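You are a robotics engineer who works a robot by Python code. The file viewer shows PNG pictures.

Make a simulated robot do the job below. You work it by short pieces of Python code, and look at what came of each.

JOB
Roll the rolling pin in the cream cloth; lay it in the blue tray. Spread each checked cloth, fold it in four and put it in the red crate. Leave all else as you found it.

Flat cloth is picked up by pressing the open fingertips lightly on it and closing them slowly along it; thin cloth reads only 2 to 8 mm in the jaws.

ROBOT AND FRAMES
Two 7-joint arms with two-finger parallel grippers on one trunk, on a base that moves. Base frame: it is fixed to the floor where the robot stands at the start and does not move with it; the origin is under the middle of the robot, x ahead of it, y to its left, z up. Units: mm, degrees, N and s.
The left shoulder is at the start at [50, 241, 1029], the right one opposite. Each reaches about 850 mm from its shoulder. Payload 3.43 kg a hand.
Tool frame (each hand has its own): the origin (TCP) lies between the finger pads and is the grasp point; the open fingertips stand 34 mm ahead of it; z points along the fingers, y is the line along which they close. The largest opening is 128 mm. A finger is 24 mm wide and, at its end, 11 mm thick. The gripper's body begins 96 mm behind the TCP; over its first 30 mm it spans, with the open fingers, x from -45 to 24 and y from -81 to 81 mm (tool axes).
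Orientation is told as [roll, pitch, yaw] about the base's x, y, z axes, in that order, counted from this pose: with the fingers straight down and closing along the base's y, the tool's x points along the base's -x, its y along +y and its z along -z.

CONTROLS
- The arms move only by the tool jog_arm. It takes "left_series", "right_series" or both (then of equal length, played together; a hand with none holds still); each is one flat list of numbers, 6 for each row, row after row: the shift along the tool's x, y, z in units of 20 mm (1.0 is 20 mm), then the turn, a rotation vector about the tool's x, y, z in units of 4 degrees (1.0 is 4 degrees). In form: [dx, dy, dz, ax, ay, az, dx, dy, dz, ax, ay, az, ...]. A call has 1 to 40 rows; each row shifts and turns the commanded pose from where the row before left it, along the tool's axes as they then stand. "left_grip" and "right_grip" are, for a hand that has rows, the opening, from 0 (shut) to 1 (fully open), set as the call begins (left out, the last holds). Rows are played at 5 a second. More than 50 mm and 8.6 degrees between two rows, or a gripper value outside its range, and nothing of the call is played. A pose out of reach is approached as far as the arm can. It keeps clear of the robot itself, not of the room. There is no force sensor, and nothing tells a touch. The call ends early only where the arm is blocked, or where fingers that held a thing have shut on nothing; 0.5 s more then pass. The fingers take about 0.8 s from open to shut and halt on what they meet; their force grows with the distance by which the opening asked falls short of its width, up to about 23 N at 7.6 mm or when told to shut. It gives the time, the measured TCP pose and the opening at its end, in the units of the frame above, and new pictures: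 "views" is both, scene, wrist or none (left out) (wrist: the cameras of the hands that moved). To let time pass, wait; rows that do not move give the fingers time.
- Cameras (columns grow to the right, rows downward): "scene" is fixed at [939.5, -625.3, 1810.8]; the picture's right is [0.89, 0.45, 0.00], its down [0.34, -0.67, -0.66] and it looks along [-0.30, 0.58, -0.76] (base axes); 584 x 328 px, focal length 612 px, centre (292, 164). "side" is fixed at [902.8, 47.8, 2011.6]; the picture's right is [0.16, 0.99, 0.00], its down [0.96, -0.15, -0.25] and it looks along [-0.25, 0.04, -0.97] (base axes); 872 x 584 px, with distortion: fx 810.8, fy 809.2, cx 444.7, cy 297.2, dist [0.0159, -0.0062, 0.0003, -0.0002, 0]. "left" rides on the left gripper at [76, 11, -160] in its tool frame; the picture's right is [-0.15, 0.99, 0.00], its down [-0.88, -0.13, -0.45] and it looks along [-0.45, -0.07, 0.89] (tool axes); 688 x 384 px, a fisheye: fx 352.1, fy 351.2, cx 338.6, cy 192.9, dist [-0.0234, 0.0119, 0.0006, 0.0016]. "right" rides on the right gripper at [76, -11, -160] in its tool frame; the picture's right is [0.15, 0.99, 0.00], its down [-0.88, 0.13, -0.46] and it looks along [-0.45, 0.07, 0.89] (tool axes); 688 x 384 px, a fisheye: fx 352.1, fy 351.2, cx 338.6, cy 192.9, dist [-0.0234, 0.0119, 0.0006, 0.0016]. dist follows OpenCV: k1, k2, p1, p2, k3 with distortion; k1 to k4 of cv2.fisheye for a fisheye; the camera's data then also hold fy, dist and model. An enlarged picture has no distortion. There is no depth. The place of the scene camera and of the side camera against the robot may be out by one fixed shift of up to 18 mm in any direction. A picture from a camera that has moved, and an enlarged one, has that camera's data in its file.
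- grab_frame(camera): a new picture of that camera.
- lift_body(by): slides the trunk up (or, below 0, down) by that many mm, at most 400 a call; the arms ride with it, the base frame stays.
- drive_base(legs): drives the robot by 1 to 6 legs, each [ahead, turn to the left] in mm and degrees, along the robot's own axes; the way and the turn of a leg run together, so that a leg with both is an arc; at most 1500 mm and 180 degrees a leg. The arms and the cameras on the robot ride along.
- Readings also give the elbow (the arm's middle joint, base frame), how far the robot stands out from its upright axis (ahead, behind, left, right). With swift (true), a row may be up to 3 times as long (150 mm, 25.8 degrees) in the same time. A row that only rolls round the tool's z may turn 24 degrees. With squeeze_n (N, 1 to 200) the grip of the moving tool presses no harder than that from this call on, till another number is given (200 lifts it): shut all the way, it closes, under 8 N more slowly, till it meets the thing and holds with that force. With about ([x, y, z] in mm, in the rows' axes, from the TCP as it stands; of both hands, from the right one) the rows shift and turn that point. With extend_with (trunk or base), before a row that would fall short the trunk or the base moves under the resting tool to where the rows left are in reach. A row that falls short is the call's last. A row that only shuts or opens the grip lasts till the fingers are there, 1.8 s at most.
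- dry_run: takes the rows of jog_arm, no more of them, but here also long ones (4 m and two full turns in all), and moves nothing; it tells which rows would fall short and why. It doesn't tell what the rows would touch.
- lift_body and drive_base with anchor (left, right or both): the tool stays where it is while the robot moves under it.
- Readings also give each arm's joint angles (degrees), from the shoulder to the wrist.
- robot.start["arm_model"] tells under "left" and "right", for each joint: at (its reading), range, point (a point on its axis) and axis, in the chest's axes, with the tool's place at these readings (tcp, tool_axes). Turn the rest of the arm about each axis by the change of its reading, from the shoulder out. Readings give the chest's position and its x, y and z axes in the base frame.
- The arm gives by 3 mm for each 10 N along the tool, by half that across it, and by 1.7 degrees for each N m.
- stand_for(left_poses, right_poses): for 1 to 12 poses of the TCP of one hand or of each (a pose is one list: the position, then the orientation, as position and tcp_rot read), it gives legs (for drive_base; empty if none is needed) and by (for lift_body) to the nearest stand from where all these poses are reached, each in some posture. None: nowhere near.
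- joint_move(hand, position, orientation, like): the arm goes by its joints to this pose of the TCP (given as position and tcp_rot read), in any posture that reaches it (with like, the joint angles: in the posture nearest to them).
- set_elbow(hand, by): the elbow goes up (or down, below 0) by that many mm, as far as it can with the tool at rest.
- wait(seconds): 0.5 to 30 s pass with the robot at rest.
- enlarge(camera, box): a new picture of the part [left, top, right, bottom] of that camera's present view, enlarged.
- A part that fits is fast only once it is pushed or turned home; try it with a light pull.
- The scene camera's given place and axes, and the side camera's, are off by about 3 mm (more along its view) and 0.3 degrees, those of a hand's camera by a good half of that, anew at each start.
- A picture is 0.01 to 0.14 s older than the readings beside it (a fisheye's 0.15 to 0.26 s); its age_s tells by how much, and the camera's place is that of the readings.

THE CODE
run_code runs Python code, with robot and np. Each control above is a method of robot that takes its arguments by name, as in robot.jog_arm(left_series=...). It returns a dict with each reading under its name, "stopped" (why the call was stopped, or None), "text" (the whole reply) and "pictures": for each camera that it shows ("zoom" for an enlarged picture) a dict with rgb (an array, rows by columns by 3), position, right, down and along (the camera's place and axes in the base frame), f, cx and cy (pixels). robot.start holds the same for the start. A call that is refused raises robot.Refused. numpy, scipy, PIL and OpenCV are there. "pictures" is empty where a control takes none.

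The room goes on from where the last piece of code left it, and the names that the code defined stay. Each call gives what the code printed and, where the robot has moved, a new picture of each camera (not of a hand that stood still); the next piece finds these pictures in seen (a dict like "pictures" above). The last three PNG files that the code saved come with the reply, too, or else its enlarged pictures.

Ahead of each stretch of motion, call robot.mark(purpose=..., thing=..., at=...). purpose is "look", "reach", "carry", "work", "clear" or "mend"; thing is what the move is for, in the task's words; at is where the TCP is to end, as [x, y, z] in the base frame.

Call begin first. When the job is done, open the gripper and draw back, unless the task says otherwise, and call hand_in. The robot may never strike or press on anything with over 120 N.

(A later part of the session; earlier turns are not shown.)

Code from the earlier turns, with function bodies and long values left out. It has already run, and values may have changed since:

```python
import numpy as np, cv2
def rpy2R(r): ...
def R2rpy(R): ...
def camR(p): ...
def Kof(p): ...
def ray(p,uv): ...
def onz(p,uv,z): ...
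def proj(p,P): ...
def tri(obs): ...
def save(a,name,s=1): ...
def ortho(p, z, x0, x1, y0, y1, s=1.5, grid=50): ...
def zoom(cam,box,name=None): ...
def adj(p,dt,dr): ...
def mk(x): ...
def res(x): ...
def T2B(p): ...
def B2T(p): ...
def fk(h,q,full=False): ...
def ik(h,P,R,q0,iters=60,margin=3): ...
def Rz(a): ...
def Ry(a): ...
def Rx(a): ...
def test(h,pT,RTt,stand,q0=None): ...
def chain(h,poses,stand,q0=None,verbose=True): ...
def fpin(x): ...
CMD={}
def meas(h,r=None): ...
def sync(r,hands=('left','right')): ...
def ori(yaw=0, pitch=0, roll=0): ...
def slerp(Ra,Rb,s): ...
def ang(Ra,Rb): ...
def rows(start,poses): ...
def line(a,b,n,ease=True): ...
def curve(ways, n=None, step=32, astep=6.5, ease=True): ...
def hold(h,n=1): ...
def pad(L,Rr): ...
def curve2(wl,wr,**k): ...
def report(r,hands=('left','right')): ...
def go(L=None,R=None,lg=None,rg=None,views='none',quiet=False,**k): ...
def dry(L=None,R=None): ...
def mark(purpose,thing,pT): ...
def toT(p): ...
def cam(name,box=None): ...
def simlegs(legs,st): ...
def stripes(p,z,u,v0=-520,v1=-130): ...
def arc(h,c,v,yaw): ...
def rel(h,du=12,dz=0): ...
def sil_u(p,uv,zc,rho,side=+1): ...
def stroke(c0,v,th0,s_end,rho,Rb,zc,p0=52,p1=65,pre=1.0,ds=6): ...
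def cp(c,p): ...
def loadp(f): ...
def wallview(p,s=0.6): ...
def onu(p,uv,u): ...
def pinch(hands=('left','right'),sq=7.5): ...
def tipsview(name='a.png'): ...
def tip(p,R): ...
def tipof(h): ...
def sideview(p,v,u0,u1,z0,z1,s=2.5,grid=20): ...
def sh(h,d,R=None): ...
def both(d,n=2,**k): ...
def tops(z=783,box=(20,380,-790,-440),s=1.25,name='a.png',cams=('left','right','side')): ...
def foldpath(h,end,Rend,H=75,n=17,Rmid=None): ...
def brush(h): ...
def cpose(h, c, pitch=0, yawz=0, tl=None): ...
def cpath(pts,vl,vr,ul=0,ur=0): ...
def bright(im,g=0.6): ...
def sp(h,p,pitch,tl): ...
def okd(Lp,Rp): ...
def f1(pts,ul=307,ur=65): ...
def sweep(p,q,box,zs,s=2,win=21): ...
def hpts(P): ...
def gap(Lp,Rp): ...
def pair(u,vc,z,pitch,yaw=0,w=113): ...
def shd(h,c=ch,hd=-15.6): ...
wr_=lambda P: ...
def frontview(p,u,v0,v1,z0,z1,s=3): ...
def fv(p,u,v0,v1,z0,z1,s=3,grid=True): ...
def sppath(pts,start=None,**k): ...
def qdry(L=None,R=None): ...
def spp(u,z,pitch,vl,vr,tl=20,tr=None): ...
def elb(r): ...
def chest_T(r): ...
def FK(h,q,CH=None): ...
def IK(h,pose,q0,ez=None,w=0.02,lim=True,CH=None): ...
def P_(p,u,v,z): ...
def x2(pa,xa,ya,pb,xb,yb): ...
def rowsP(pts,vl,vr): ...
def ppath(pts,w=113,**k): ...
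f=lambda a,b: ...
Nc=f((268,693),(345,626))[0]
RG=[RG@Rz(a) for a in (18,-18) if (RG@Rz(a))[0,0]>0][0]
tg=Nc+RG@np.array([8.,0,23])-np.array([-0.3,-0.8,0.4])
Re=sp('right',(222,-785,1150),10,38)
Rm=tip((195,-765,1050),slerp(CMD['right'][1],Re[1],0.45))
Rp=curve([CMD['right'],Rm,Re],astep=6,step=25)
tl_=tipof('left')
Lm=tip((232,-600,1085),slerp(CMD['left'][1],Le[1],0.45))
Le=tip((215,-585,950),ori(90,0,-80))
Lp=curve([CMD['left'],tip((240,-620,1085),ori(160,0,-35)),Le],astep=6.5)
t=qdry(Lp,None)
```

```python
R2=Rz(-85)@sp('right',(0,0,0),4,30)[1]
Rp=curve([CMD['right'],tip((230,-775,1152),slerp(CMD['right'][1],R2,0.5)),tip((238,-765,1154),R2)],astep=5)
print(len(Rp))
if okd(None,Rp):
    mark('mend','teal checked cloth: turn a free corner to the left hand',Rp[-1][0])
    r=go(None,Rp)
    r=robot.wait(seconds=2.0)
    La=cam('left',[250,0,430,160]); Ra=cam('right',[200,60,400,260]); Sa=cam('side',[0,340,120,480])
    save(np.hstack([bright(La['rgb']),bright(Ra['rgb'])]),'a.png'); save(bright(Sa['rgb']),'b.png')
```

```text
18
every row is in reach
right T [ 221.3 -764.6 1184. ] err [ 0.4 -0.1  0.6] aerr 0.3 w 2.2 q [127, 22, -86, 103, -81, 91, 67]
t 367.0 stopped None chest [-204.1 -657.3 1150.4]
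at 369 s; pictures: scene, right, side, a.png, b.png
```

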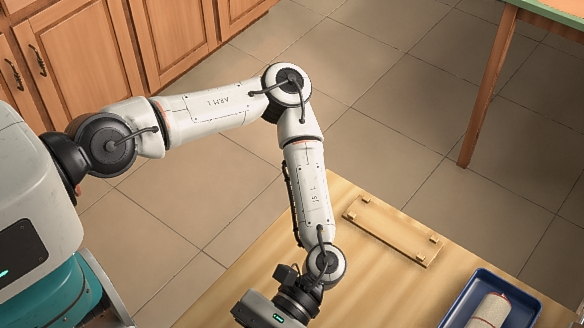

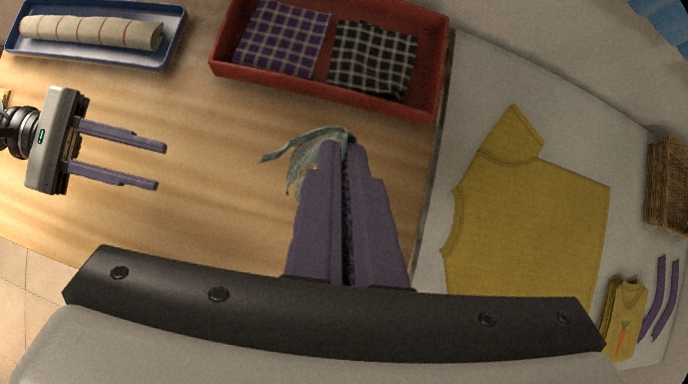

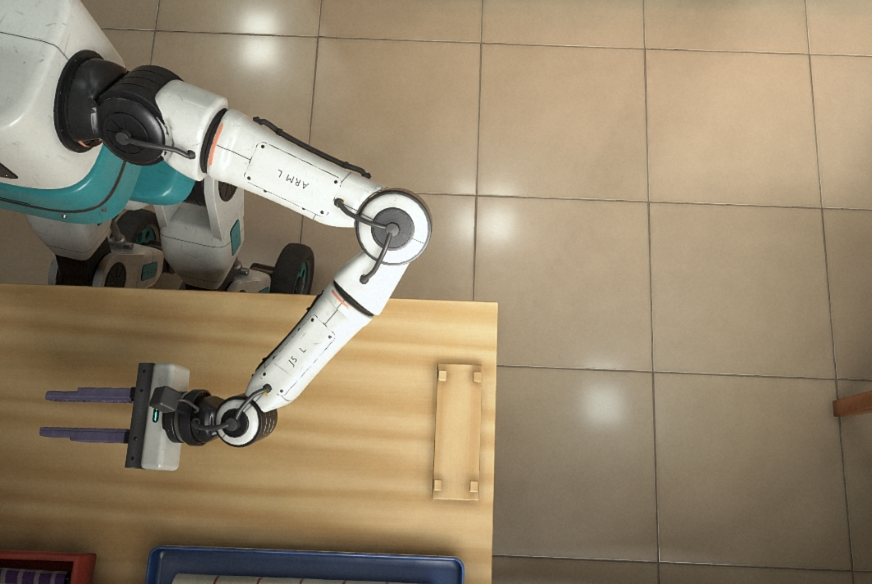

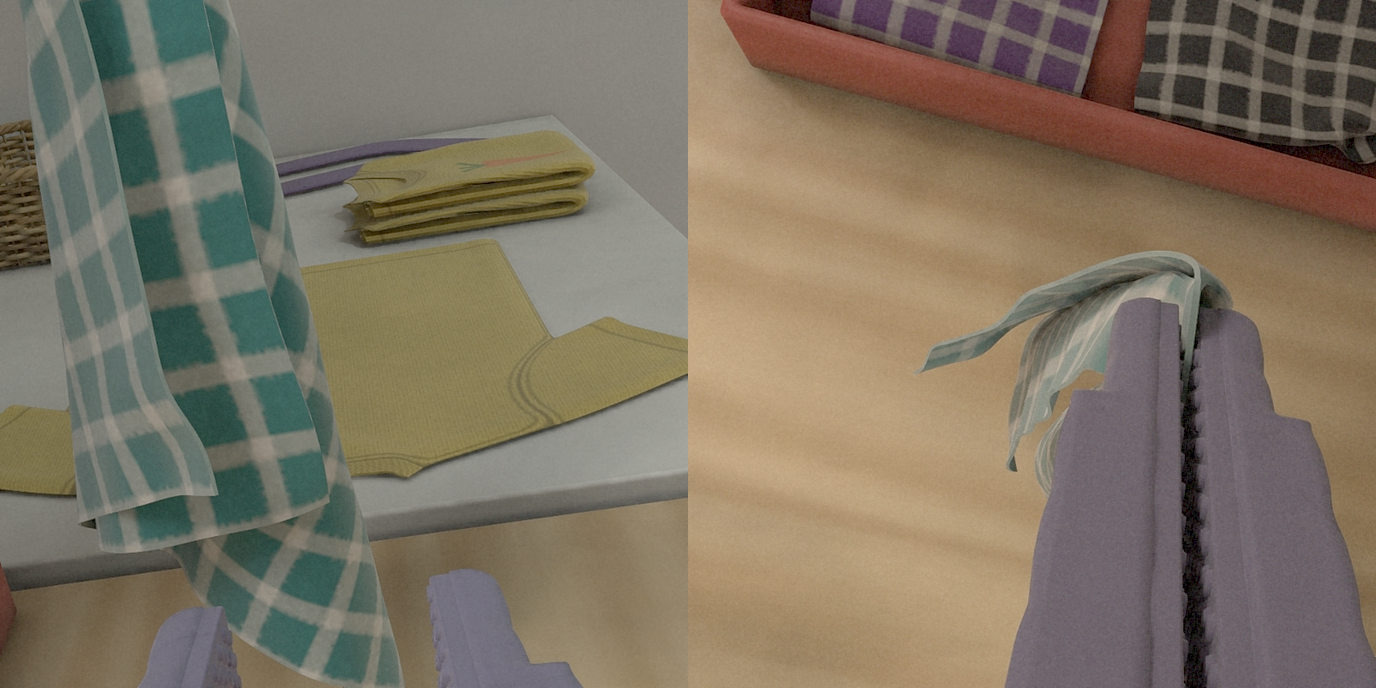

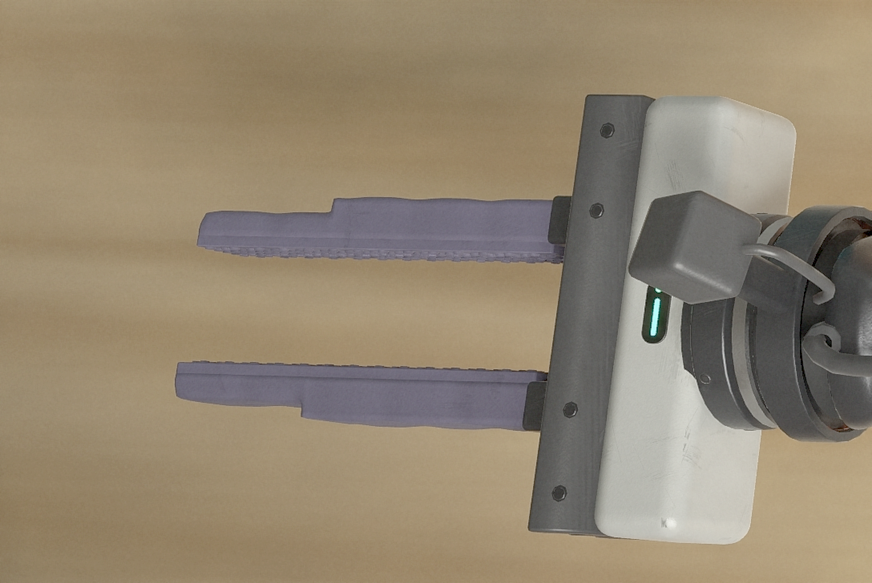

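```python
print(tri([(La,(218,494)),(Ra,(918-688,373))]),tri([(La,(328,500)),(Ra,(1015-688,471))]))
print(tri([(La,(172,400)),(Ra,(990-688,330))]))
La=cam('left',[280,60,360,140]); Ra=cam('right',[245,120,325,200])
save(np.hstack([bright(La['rgb']),bright(Ra['rgb'])]),'a.png')
```

```text
(array([ 245.8, -697.1,  936. ]), [0.6, 0.6]) (array([ 218.8, -740.9,  910.4]), [1.1, 1.1])
(array([ 260.8, -721.1,  954.8]), [4.0, 4.0])
at 369 s; pictures: a.png
```

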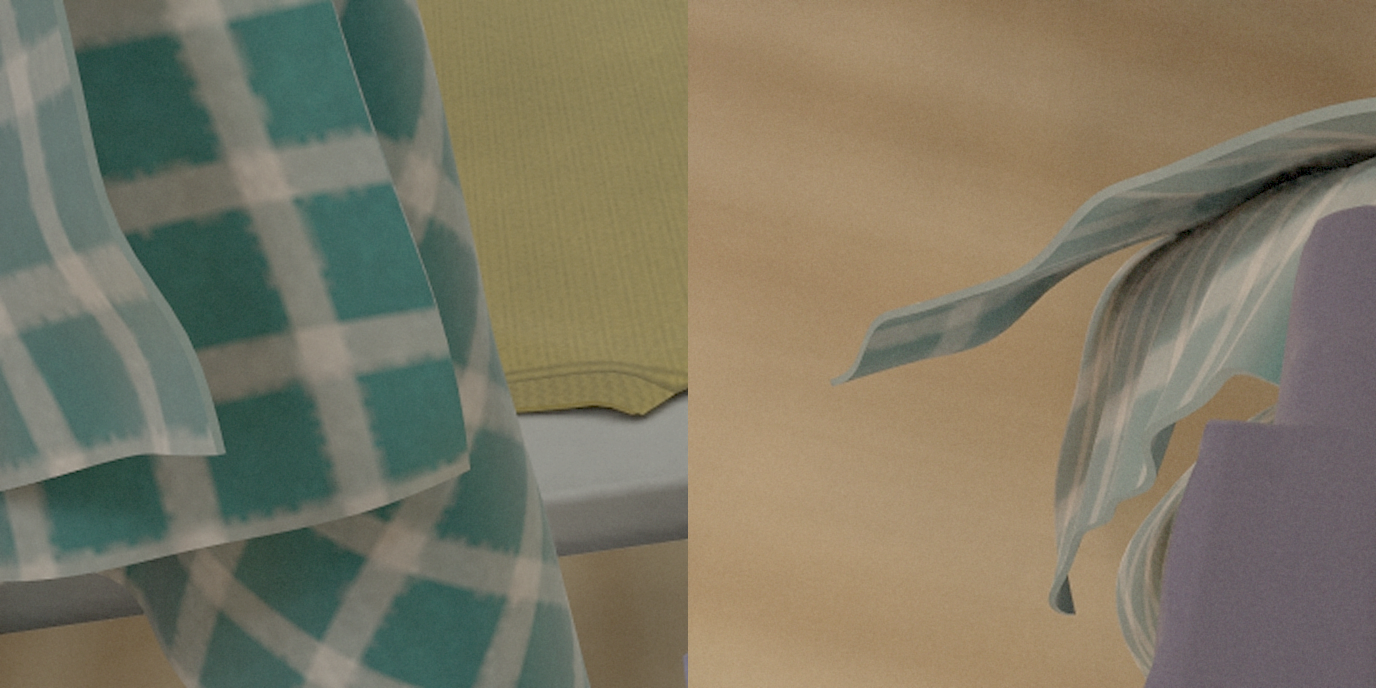

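```python
Fc,e=tri([(La,(225,455)),(Ra,(833-688,384))]); print(Fc,e, tri([(La,(160,455)),(Ra,(945-688,355))]))
RL=Rz(25)@ori(90,0,-86)
eL=np.array([0.5,1.8,1.4])
tg=Fc+RL@np.array([6.,0,23])-eL
Lp=curve([CMD['left'],tip(tg-RL[:,2]*75,RL),tip(tg-RL[:,2]*42,RL)],step=18,astep=5)
if okd(Lp+[tip(tg,RL)],None):
    mark('reach','teal checked cloth: second corner',tip(tg,RL)[0])
    r=go(Lp,None,lg=30); print(elb(r))
    La=cam('left',[270,80,410,220]); Ra=cam('right',[215,110,325,220])
    save(np.hstack([bright(La['rgb']),bright(Ra['rgb'])]),'a.png')
```

```text
[ 245.4 -695.7  936.2] [0.8, 0.8] (array([ 255.3, -711.5,  930.6]), [1.3, 1.3])
every row is in reach
left T [ 223.3 -648.5  945.8] err [0.5 1.5 1.4] aerr 0.4 w 30.8 q [12, 63, -45, 129, 29, 1, -159]
t 371.1 stopped None chest [-204.2 -657.5 1149.3]
{'left': array([ -16., -172., 1004.]), 'right': array([   12., -1041.,  1330.])}
at 371 s; pictures: scene, left, side, a.png
```

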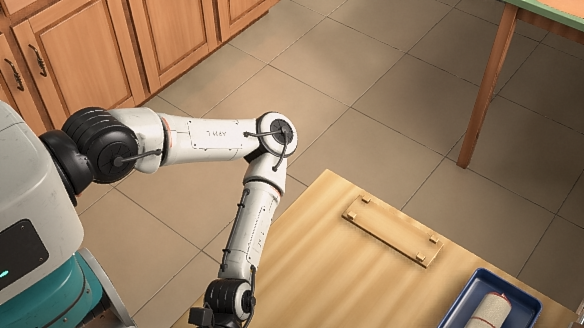

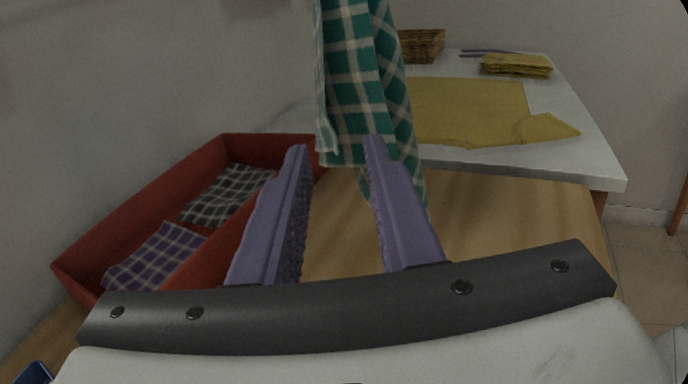

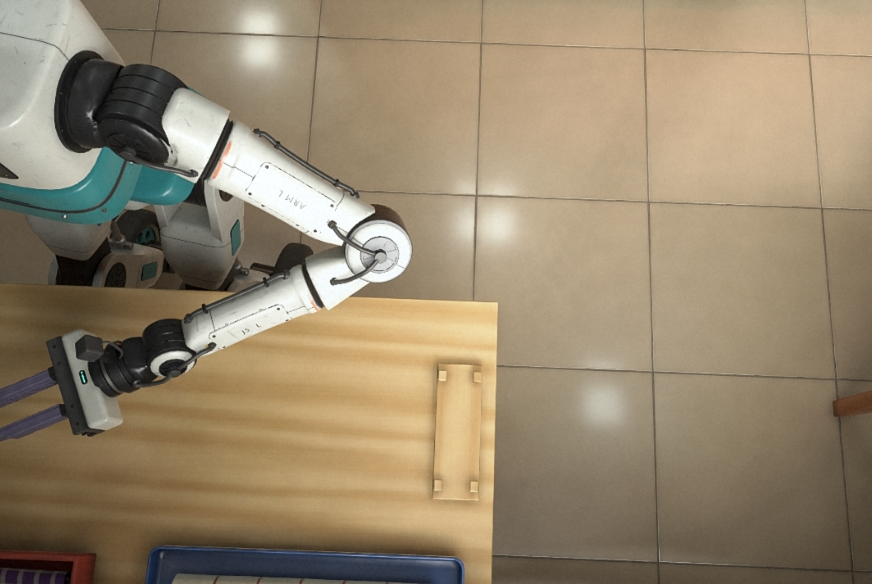

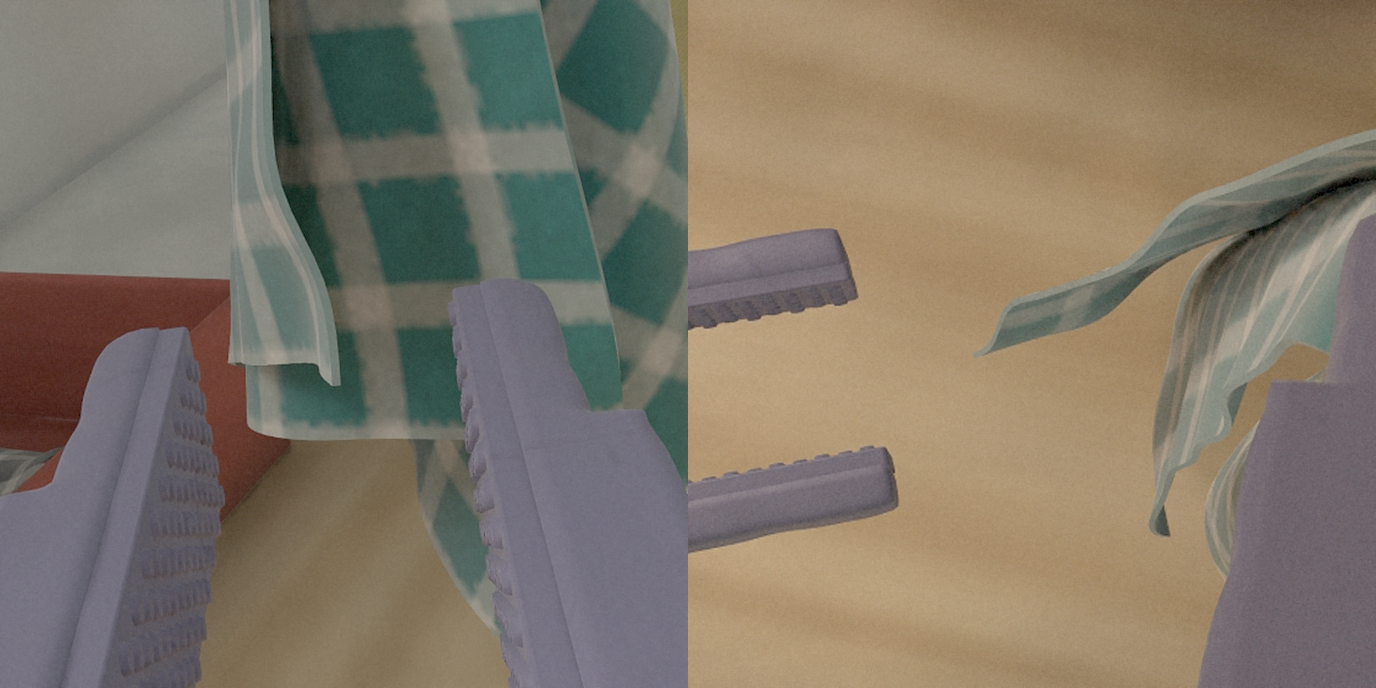

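```python
Lp=line(CMD['left'],tip(tg,RL),4)
r=go(Lp,None)
La=cam('left',[270,80,410,220]); Ra=cam('right',[215,110,325,220])
save(np.hstack([bright(La['rgb']),bright(Ra['rgb'])]),'a.png')
Le=sp('left',(284,-655,1066),10,28); Re=sp('right',(284,-885,1066),10,28)
Lm=tip((272,-680,1015),slerp(CMD['left'][1],Le[1],0.5)); Rm=tip((258,-835,1128),slerp(CMD['right'][1],Re[1],0.5))
L2,R2=curve2([CMD['left'],Lm,Le],[CMD['right'],Rm,Re],astep=6)
print(len(L2),[round(np.linalg.norm((a[0]+34*a[1][:,2])-(b[0]+34*b[1][:,2]))) for a,b in zip(L2,R2)],np.linalg.norm(tipof('left')-tipof('right')))
print(qdry(L2,R2))
```

```text
left T [ 241.4 -686.6  942.7] err [0.9 1.4 1.2] aerr 0.3 w 30.8 q [20, 55, -51, 125, 28, -4, -158]
t 372.3 stopped None chest [-204.  -657.5 1149.3]
15 [215, 208, 202, 197, 193, 192, 192, 193, 196, 201, 206, 212, 219, 225, 230] 220.4305268983482
every row is in reach
at 372 s; pictures: scene, left, side, a.png
```

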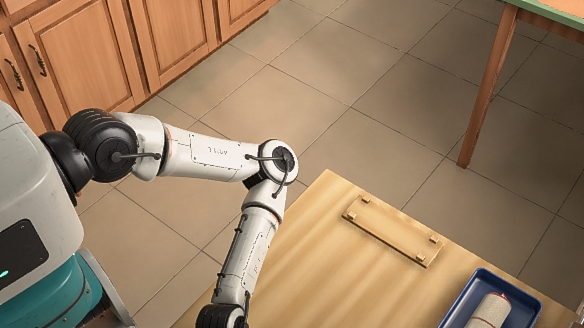

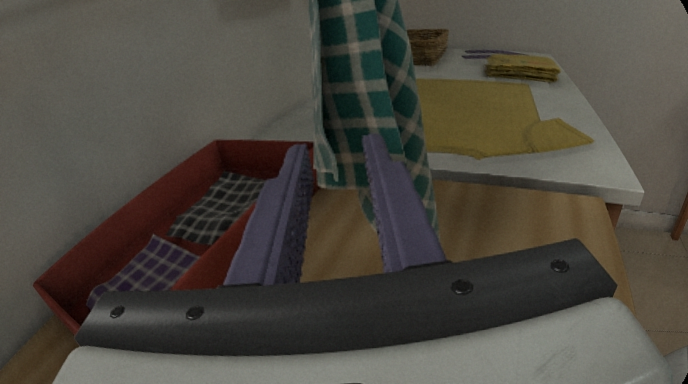

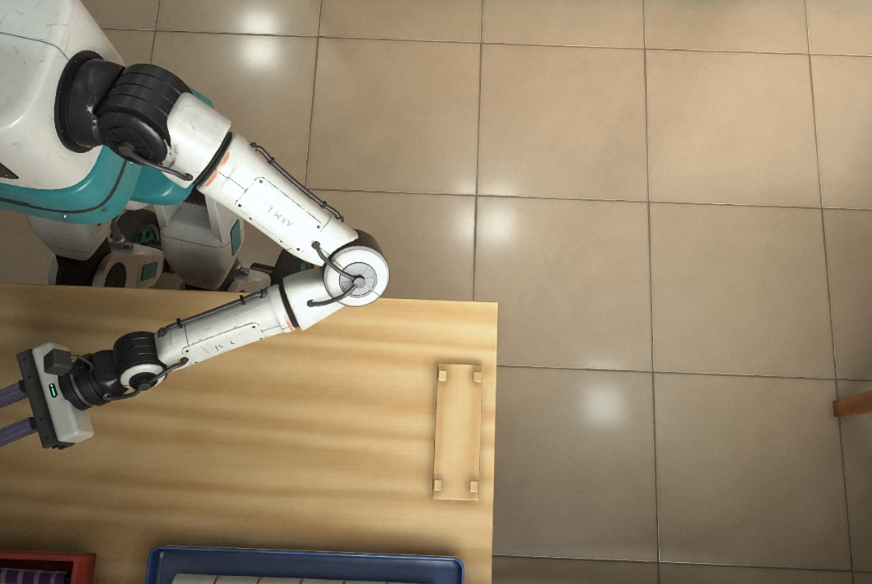

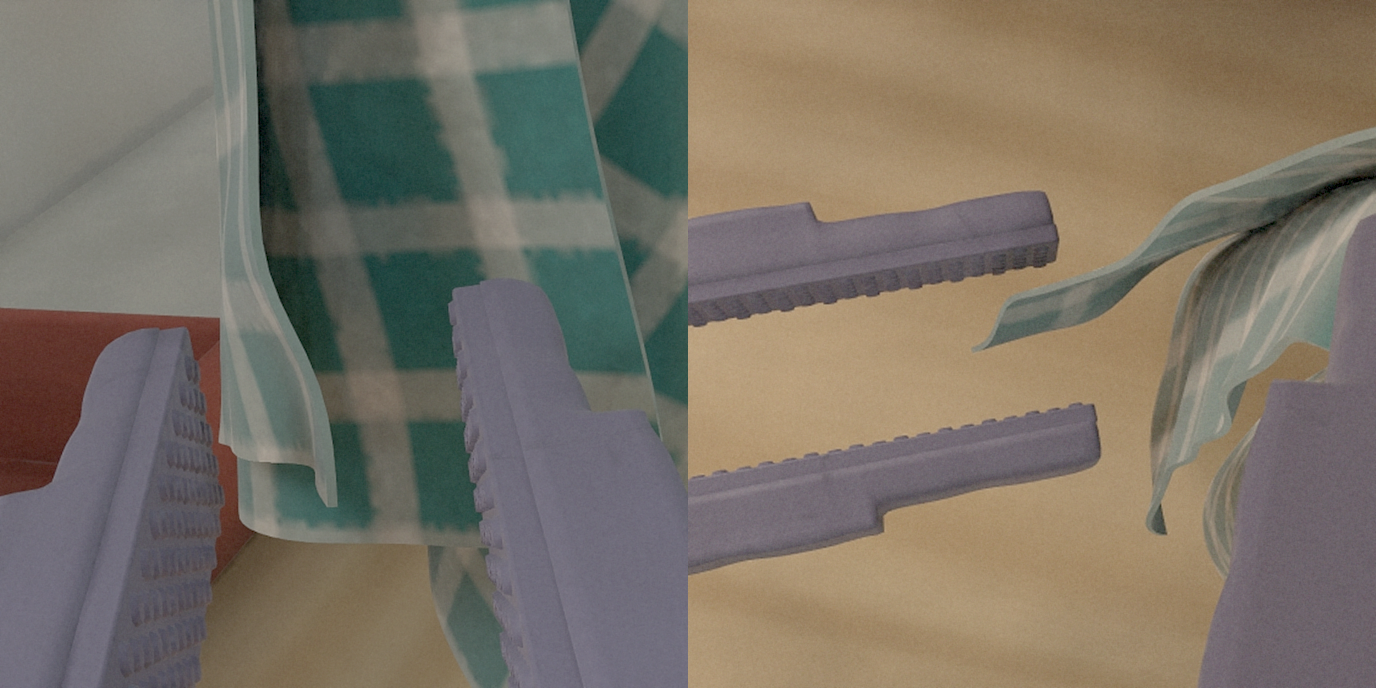

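```python
r=go(hold('left'),None,lg=0,squeeze_n=7.5)
if r['left_gripper_width']>1.2 and okd(L2,R2):
    mark('work','teal checked cloth: spread',Le[0])
    r=go(L2,R2); print(elb(r))
    r=robot.wait(seconds=1.5)
    La=cam('left',[250,0,450,200]); Ra=cam('right',[230,0,430,200])
    save(np.hstack([bright(La['rgb']),bright(Ra['rgb'])]),'a.png')
```

```text
left T [ 240.8 -685.9  942.8] err [0.3 2.1 1.3] aerr 0.3 w 1.9 q [20, 55, -51, 125, 28, -4, -158]
t 374.4 stopped None chest [-204.2 -657.5 1149.3]
every row is in reach
left T [ 279.2 -637.2 1096.7] err [0.4 1.9 1.1] aerr 0.2 w 2.2 q [139, 42, -124, 106, -50, 55, -32]
right T [ 278.4 -901.1 1096.4] err [-0.4 -0.2  0.8] aerr 0.1 w 2.2 q [99, 44, -75, 84, -67, 88, -57]
t 379.8 stopped None chest [-204.3 -657.4 1149.6]
{'left': array([  90., -269., 1324.]), 'right': array([   -5., -1142.,  1191.])}
at 382 s; pictures: scene, right, left, side, a.png
```

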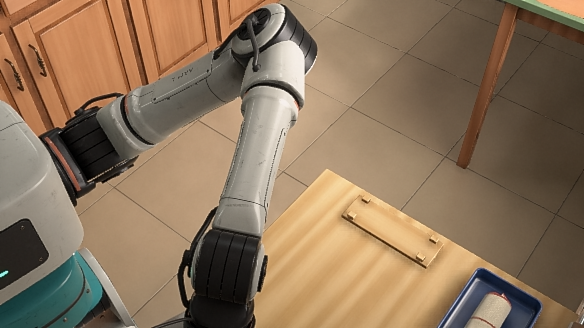

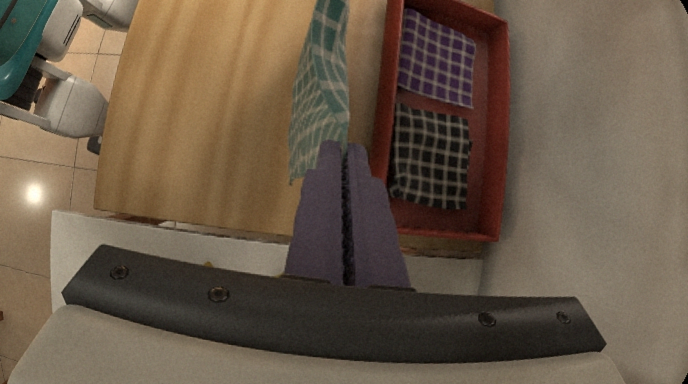

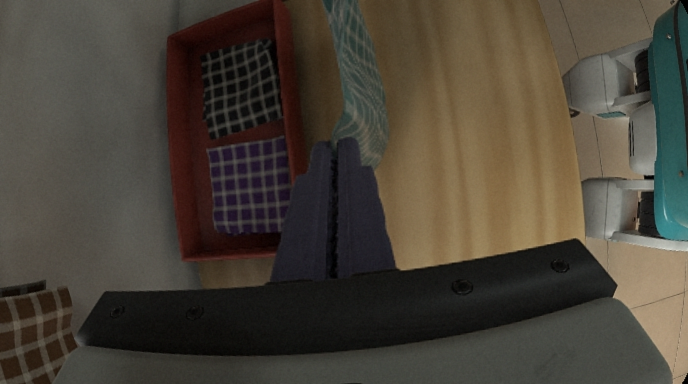

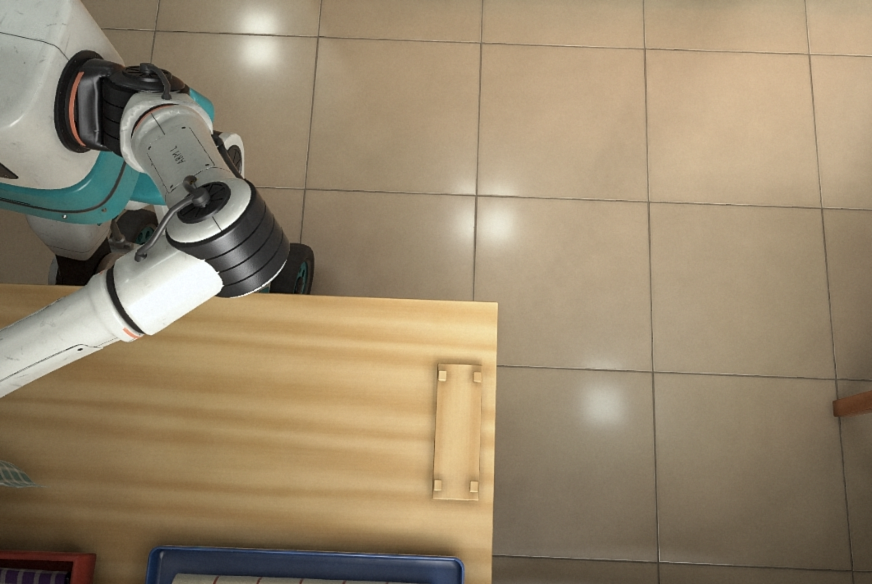

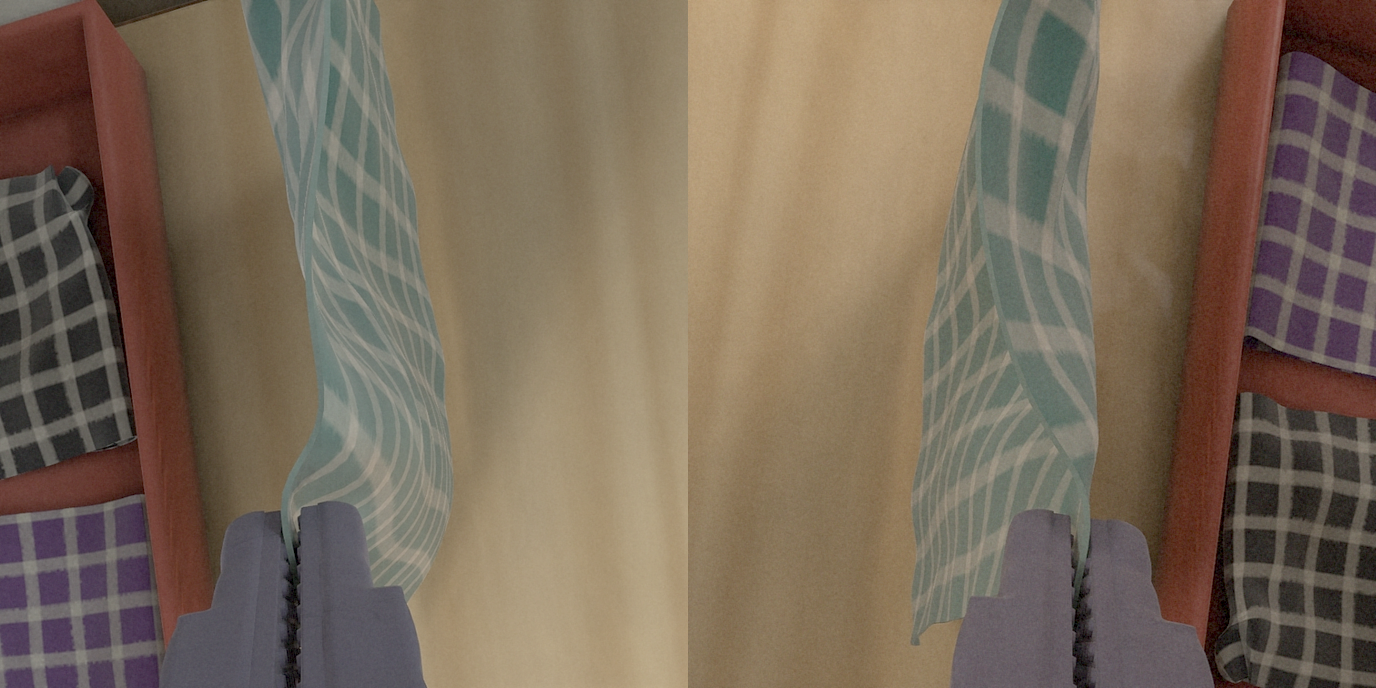

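```python
SW=[(310,1058,12,26),(338,1056,15,24),(300,1028,16,23),(263,997,16,22),(229,963,15,21),(197,928,13,20),(167,893,10,20),(139,860,7,20),(114,830,4,20),(94,805,1.5,20),(79,791,0,20),(73,788.5,0,20)]
P=[spp(u,z,p,-655+min(1,i/3)*1.0,-885-min(1,(i+1)/4)*6,tl,tl) for i,(u,z,p,tl) in enumerate(SW)]
Lp=[x[0] for x in P]; Rp=[x[1] for x in P]
print([round(np.linalg.norm(a[0]-b[0]),1) for a,b in zip([CMD['left']]+Lp,Lp)],[round(np.linalg.norm(a[0]-b[0]),1) for a,b in zip([CMD['right']]+Rp,Rp)])
if okd(Lp+[(Lp[-1][0]+[-10,0,0],Lp[-1][1])],Rp+[(Rp[-1][0]+[-10,0,0],Rp[-1][1])]):
    r=go(Lp,Rp); print(elb(r))
    ps=tops(783,(20,380,-960,-600),1.6,'c.png',cams=('left','right'))
    save(bright(cam('right',[520,0,680,240])['rgb']),'a.png')
```

```text
[np.float64(26.0), np.float64(26.4), np.float64(47.6), np.float64(48.2), np.float64(47.5), np.float64(46.4), np.float64(44.8), np.float64(42.0), np.float64(37.9), np.float64(31.1), np.float64(19.9), np.float64(6.5)] [np.float64(26.0), np.float64(26.4), np.float64(47.6), np.float64(48.2), np.float64(47.5), np.float64(46.4), np.float64(44.8), np.float64(42.0), np.float64(37.9), np.float64(31.1), np.float64(19.9), np.float64(6.5)]
every row is in reach
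left T [  72.2 -639.4  821.8] err [-0.8  2.9  1.4] aerr 0.2 w 2.2 q [99, 36, -127, 140, -122, 47, 33]
right T [  72.7 -903.2  820.5] err [-0.3 -0.5  0.1] aerr 0.2 w 2.2 q [74, 68, -95, 128, -94, 63, -42]
t 385.5 stopped None chest [-204.2 -657.5 1149.3]
{'left': array([ 174., -310., 1179.]), 'right': array([ -123., -1202.,  1109.])}
at 386 s; pictures: scene, right, left, side, c.png, a.png
```

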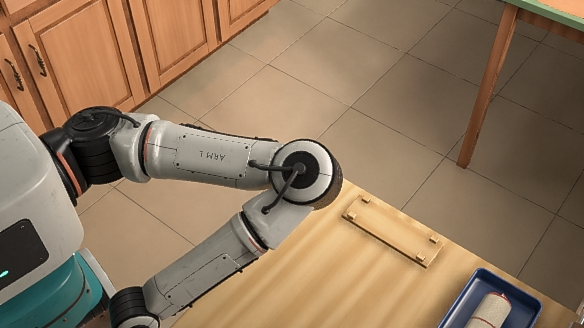

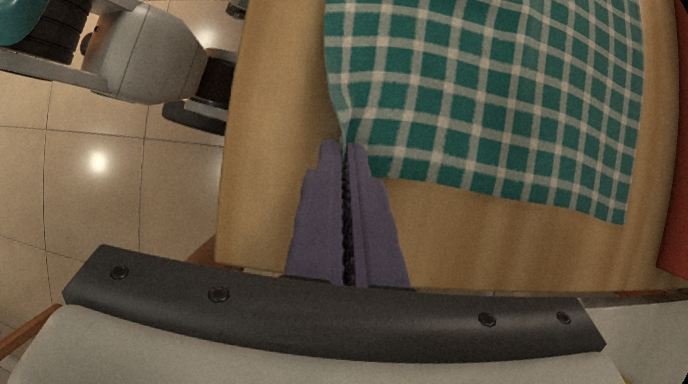

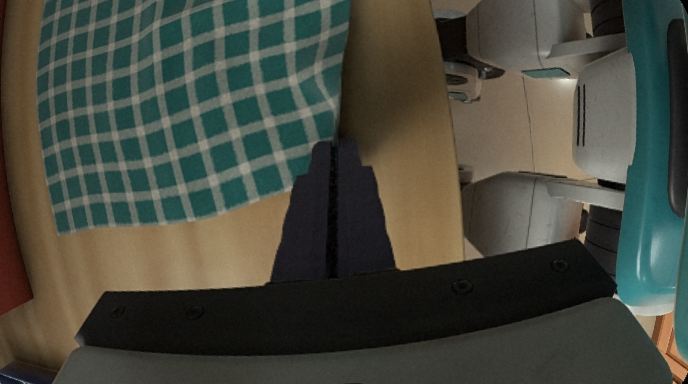

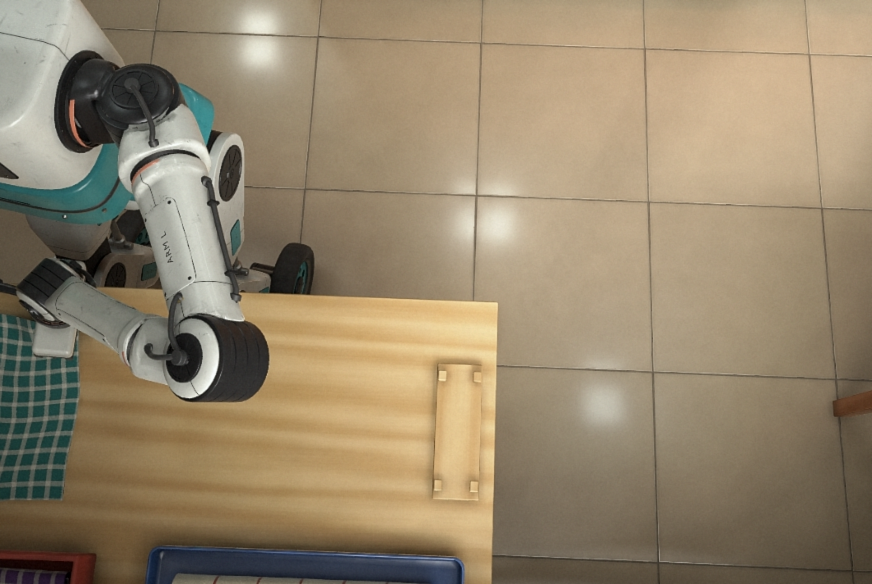

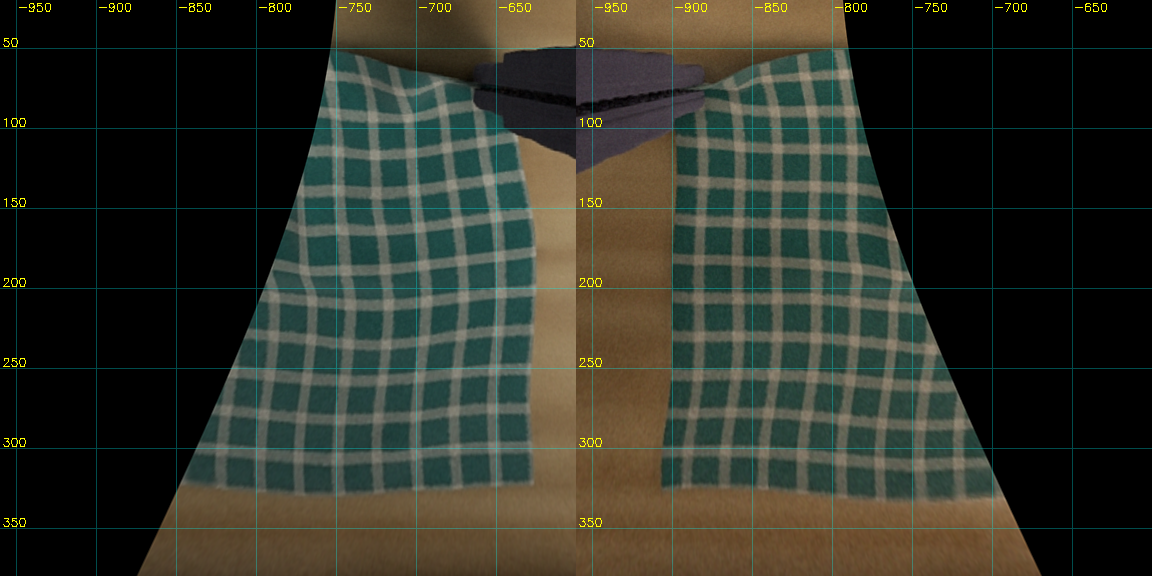

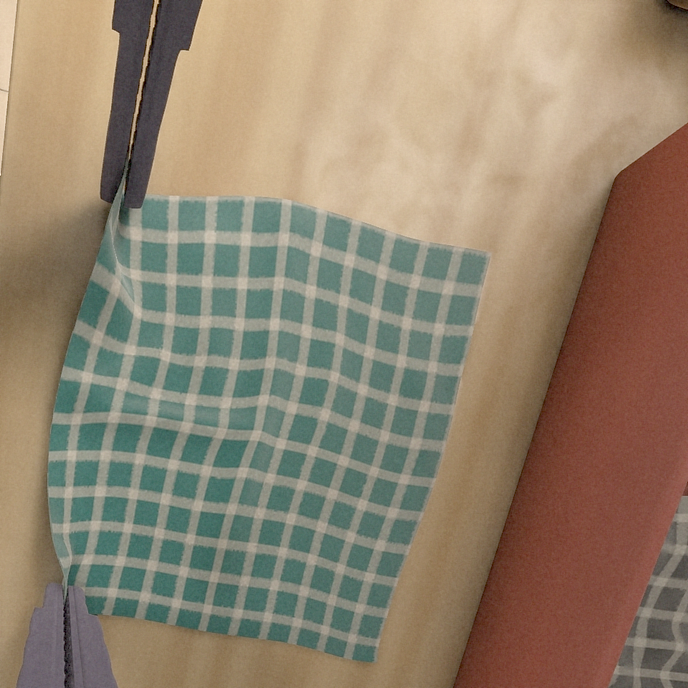

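```python
mark('clear','teal checked cloth',CMD['left'][0]+[-10,0,55])
a=sh('left',(-10,1,-0.5)); b=sh('right',(-11,-1,0))
r=go(line(CMD['left'],a,3,ease=False),line(CMD['right'],b,3,ease=False),lg=32,rg=32,squeeze_n=200,quiet=True)
a=sh('left',(14,4,60)); b=sh('right',(0,-4,60))
Lp=curve([CMD['left'],sh('left',(1,3,25)),a],n=4); Rp=curve([CMD['right'],sh('right',(0,-2,25)),b],n=4)
if okd(Lp,Rp): r=go(Lp,Rp)
Rw=cam('right',[520,0,680,240])
ps=tops(783,(20,380,-960,-600),1.6,'c.png',cams=('left','right'))
save(np.hstack([bright(Rw['rgb']),bright(ortho(Rw,783,20,364,-940,-596,s=2,grid=50))]),'a.png')
```

```text
every row is in reach
left T [  77.5 -634.4  882.2] err [0.5 3.  2.3] aerr 0.2 w 32.1 q [110, 40, -123, 143, -105, 48, 26]
right T [  61.4 -908.3  880.9] err [-0.6 -0.7  0.5] aerr 0.3 w 32.1 q [80, 72, -89, 134, -86, 70, -42]
t 387.7 stopped None chest [-204.3 -657.4 1150.1]
at 388 s; pictures: scene, right, left, side, c.png, a.png
```

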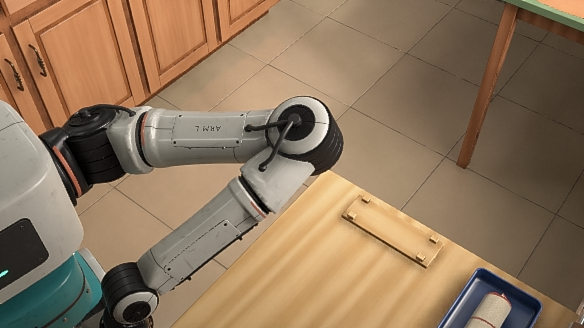

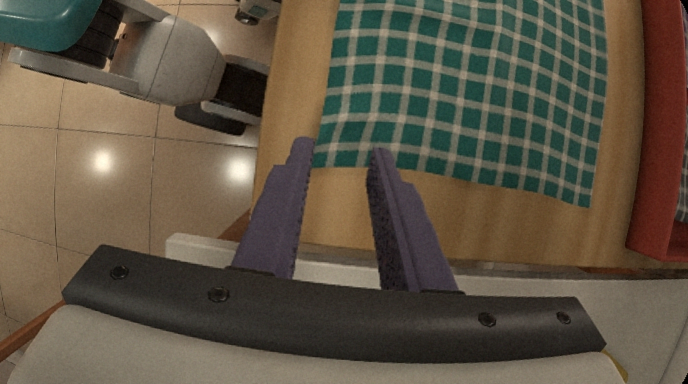

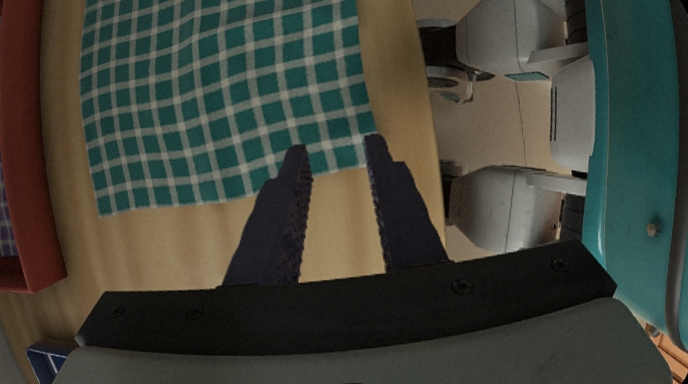

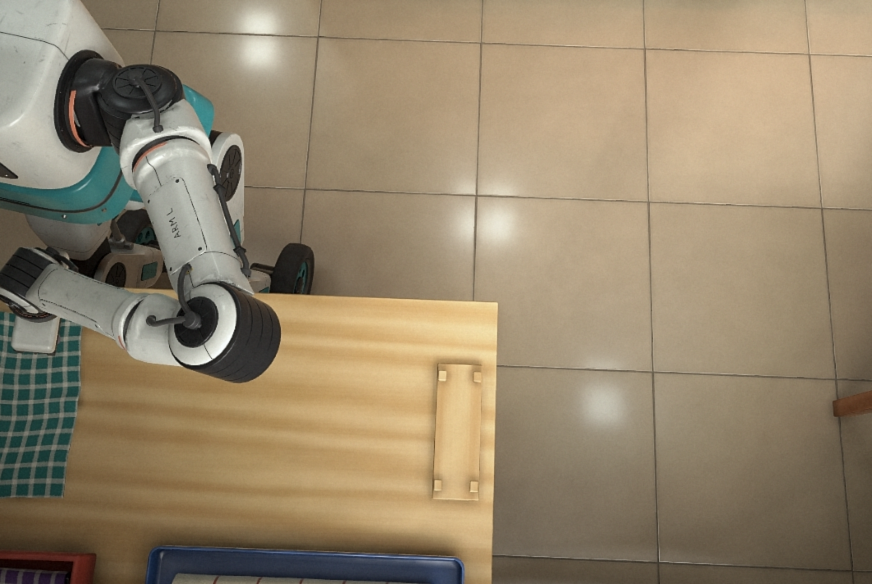

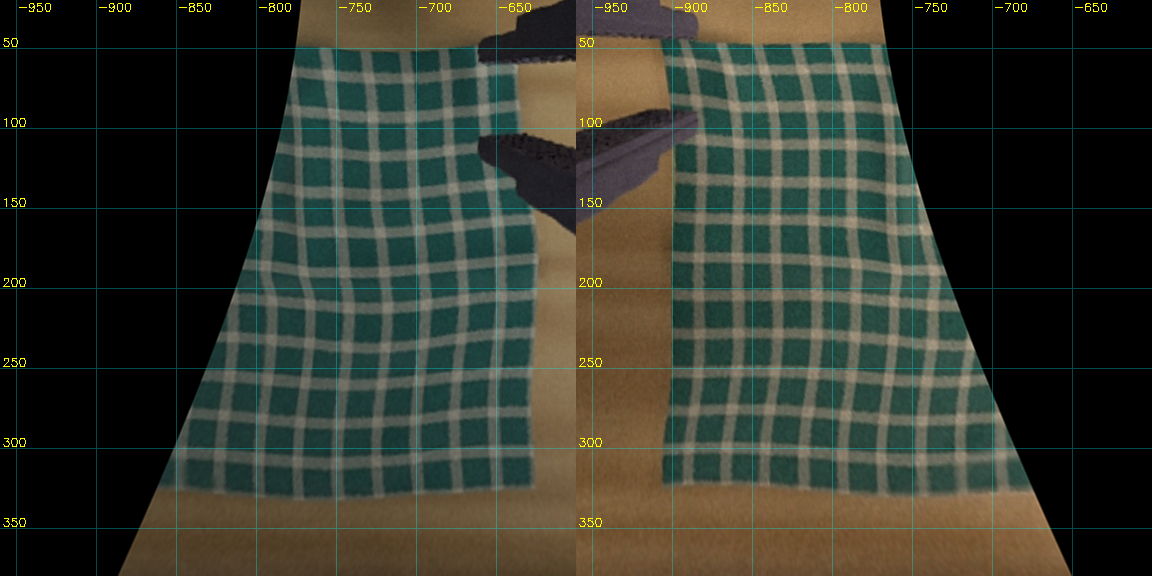

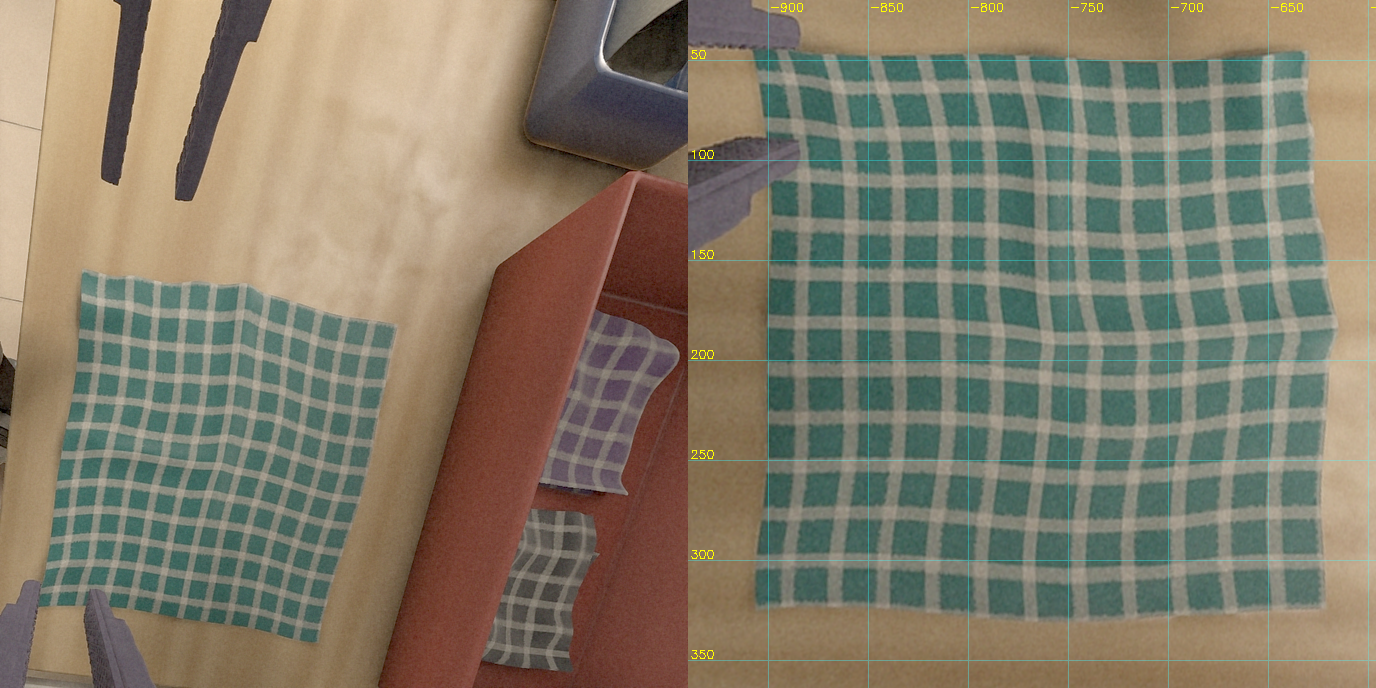

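```python
Le=(np.array([310,-771.5,828.]),ori(0)); Re=(np.array([65,-771.5,828.]),ori(0))
Lm=(np.array([240,-695,886.]),slerp(CMD['left'][1],Le[1],0.5)); Rm=(np.array([62,-866,878.]),slerp(CMD['right'][1],Re[1],0.55))
Lp,Rp=curve2([CMD['left'],Lm,Le],[CMD['right'],Rm,Re],astep=6.5)
print(len(Lp),gap(Lp,Rp))
if okd(Lp,Rp):
    mark('reach','teal checked cloth: middle of far and near edge',Le[0]-[0,0,14])
    r=go(Lp,Rp,lg=58,rg=58); print(elb(r))
    ps=tops(783,(20,380,-960,-600),1.6,'c.png',cams=('left','right'))
    tipsview('a.png')
```

```text
15 [170, 159, 150, 144, 143, 126, 113, 101, 81, 67, 63, 67, 78, 92, 100]
every row is in reach
left T [ 309.6 -769.1  828.3] err [-0.4  2.4  0.3] aerr 0.3 w 58.1 q [92, -1, -112, 60, -76, 72, -111]
right T [  64.7 -771.8  827.5] err [-0.3 -0.3 -0.5] aerr 0.2 w 58.1 q [81, 26, -100, 127, -105, 84, -87]
t 391.2 stopped None chest [-204.1 -657.4 1148.7]
{'left': array([ 190., -510., 1153.]), 'right': array([   59., -1069.,  1101.])}
at 391 s; pictures: scene, right, left, side, c.png, a.png
```

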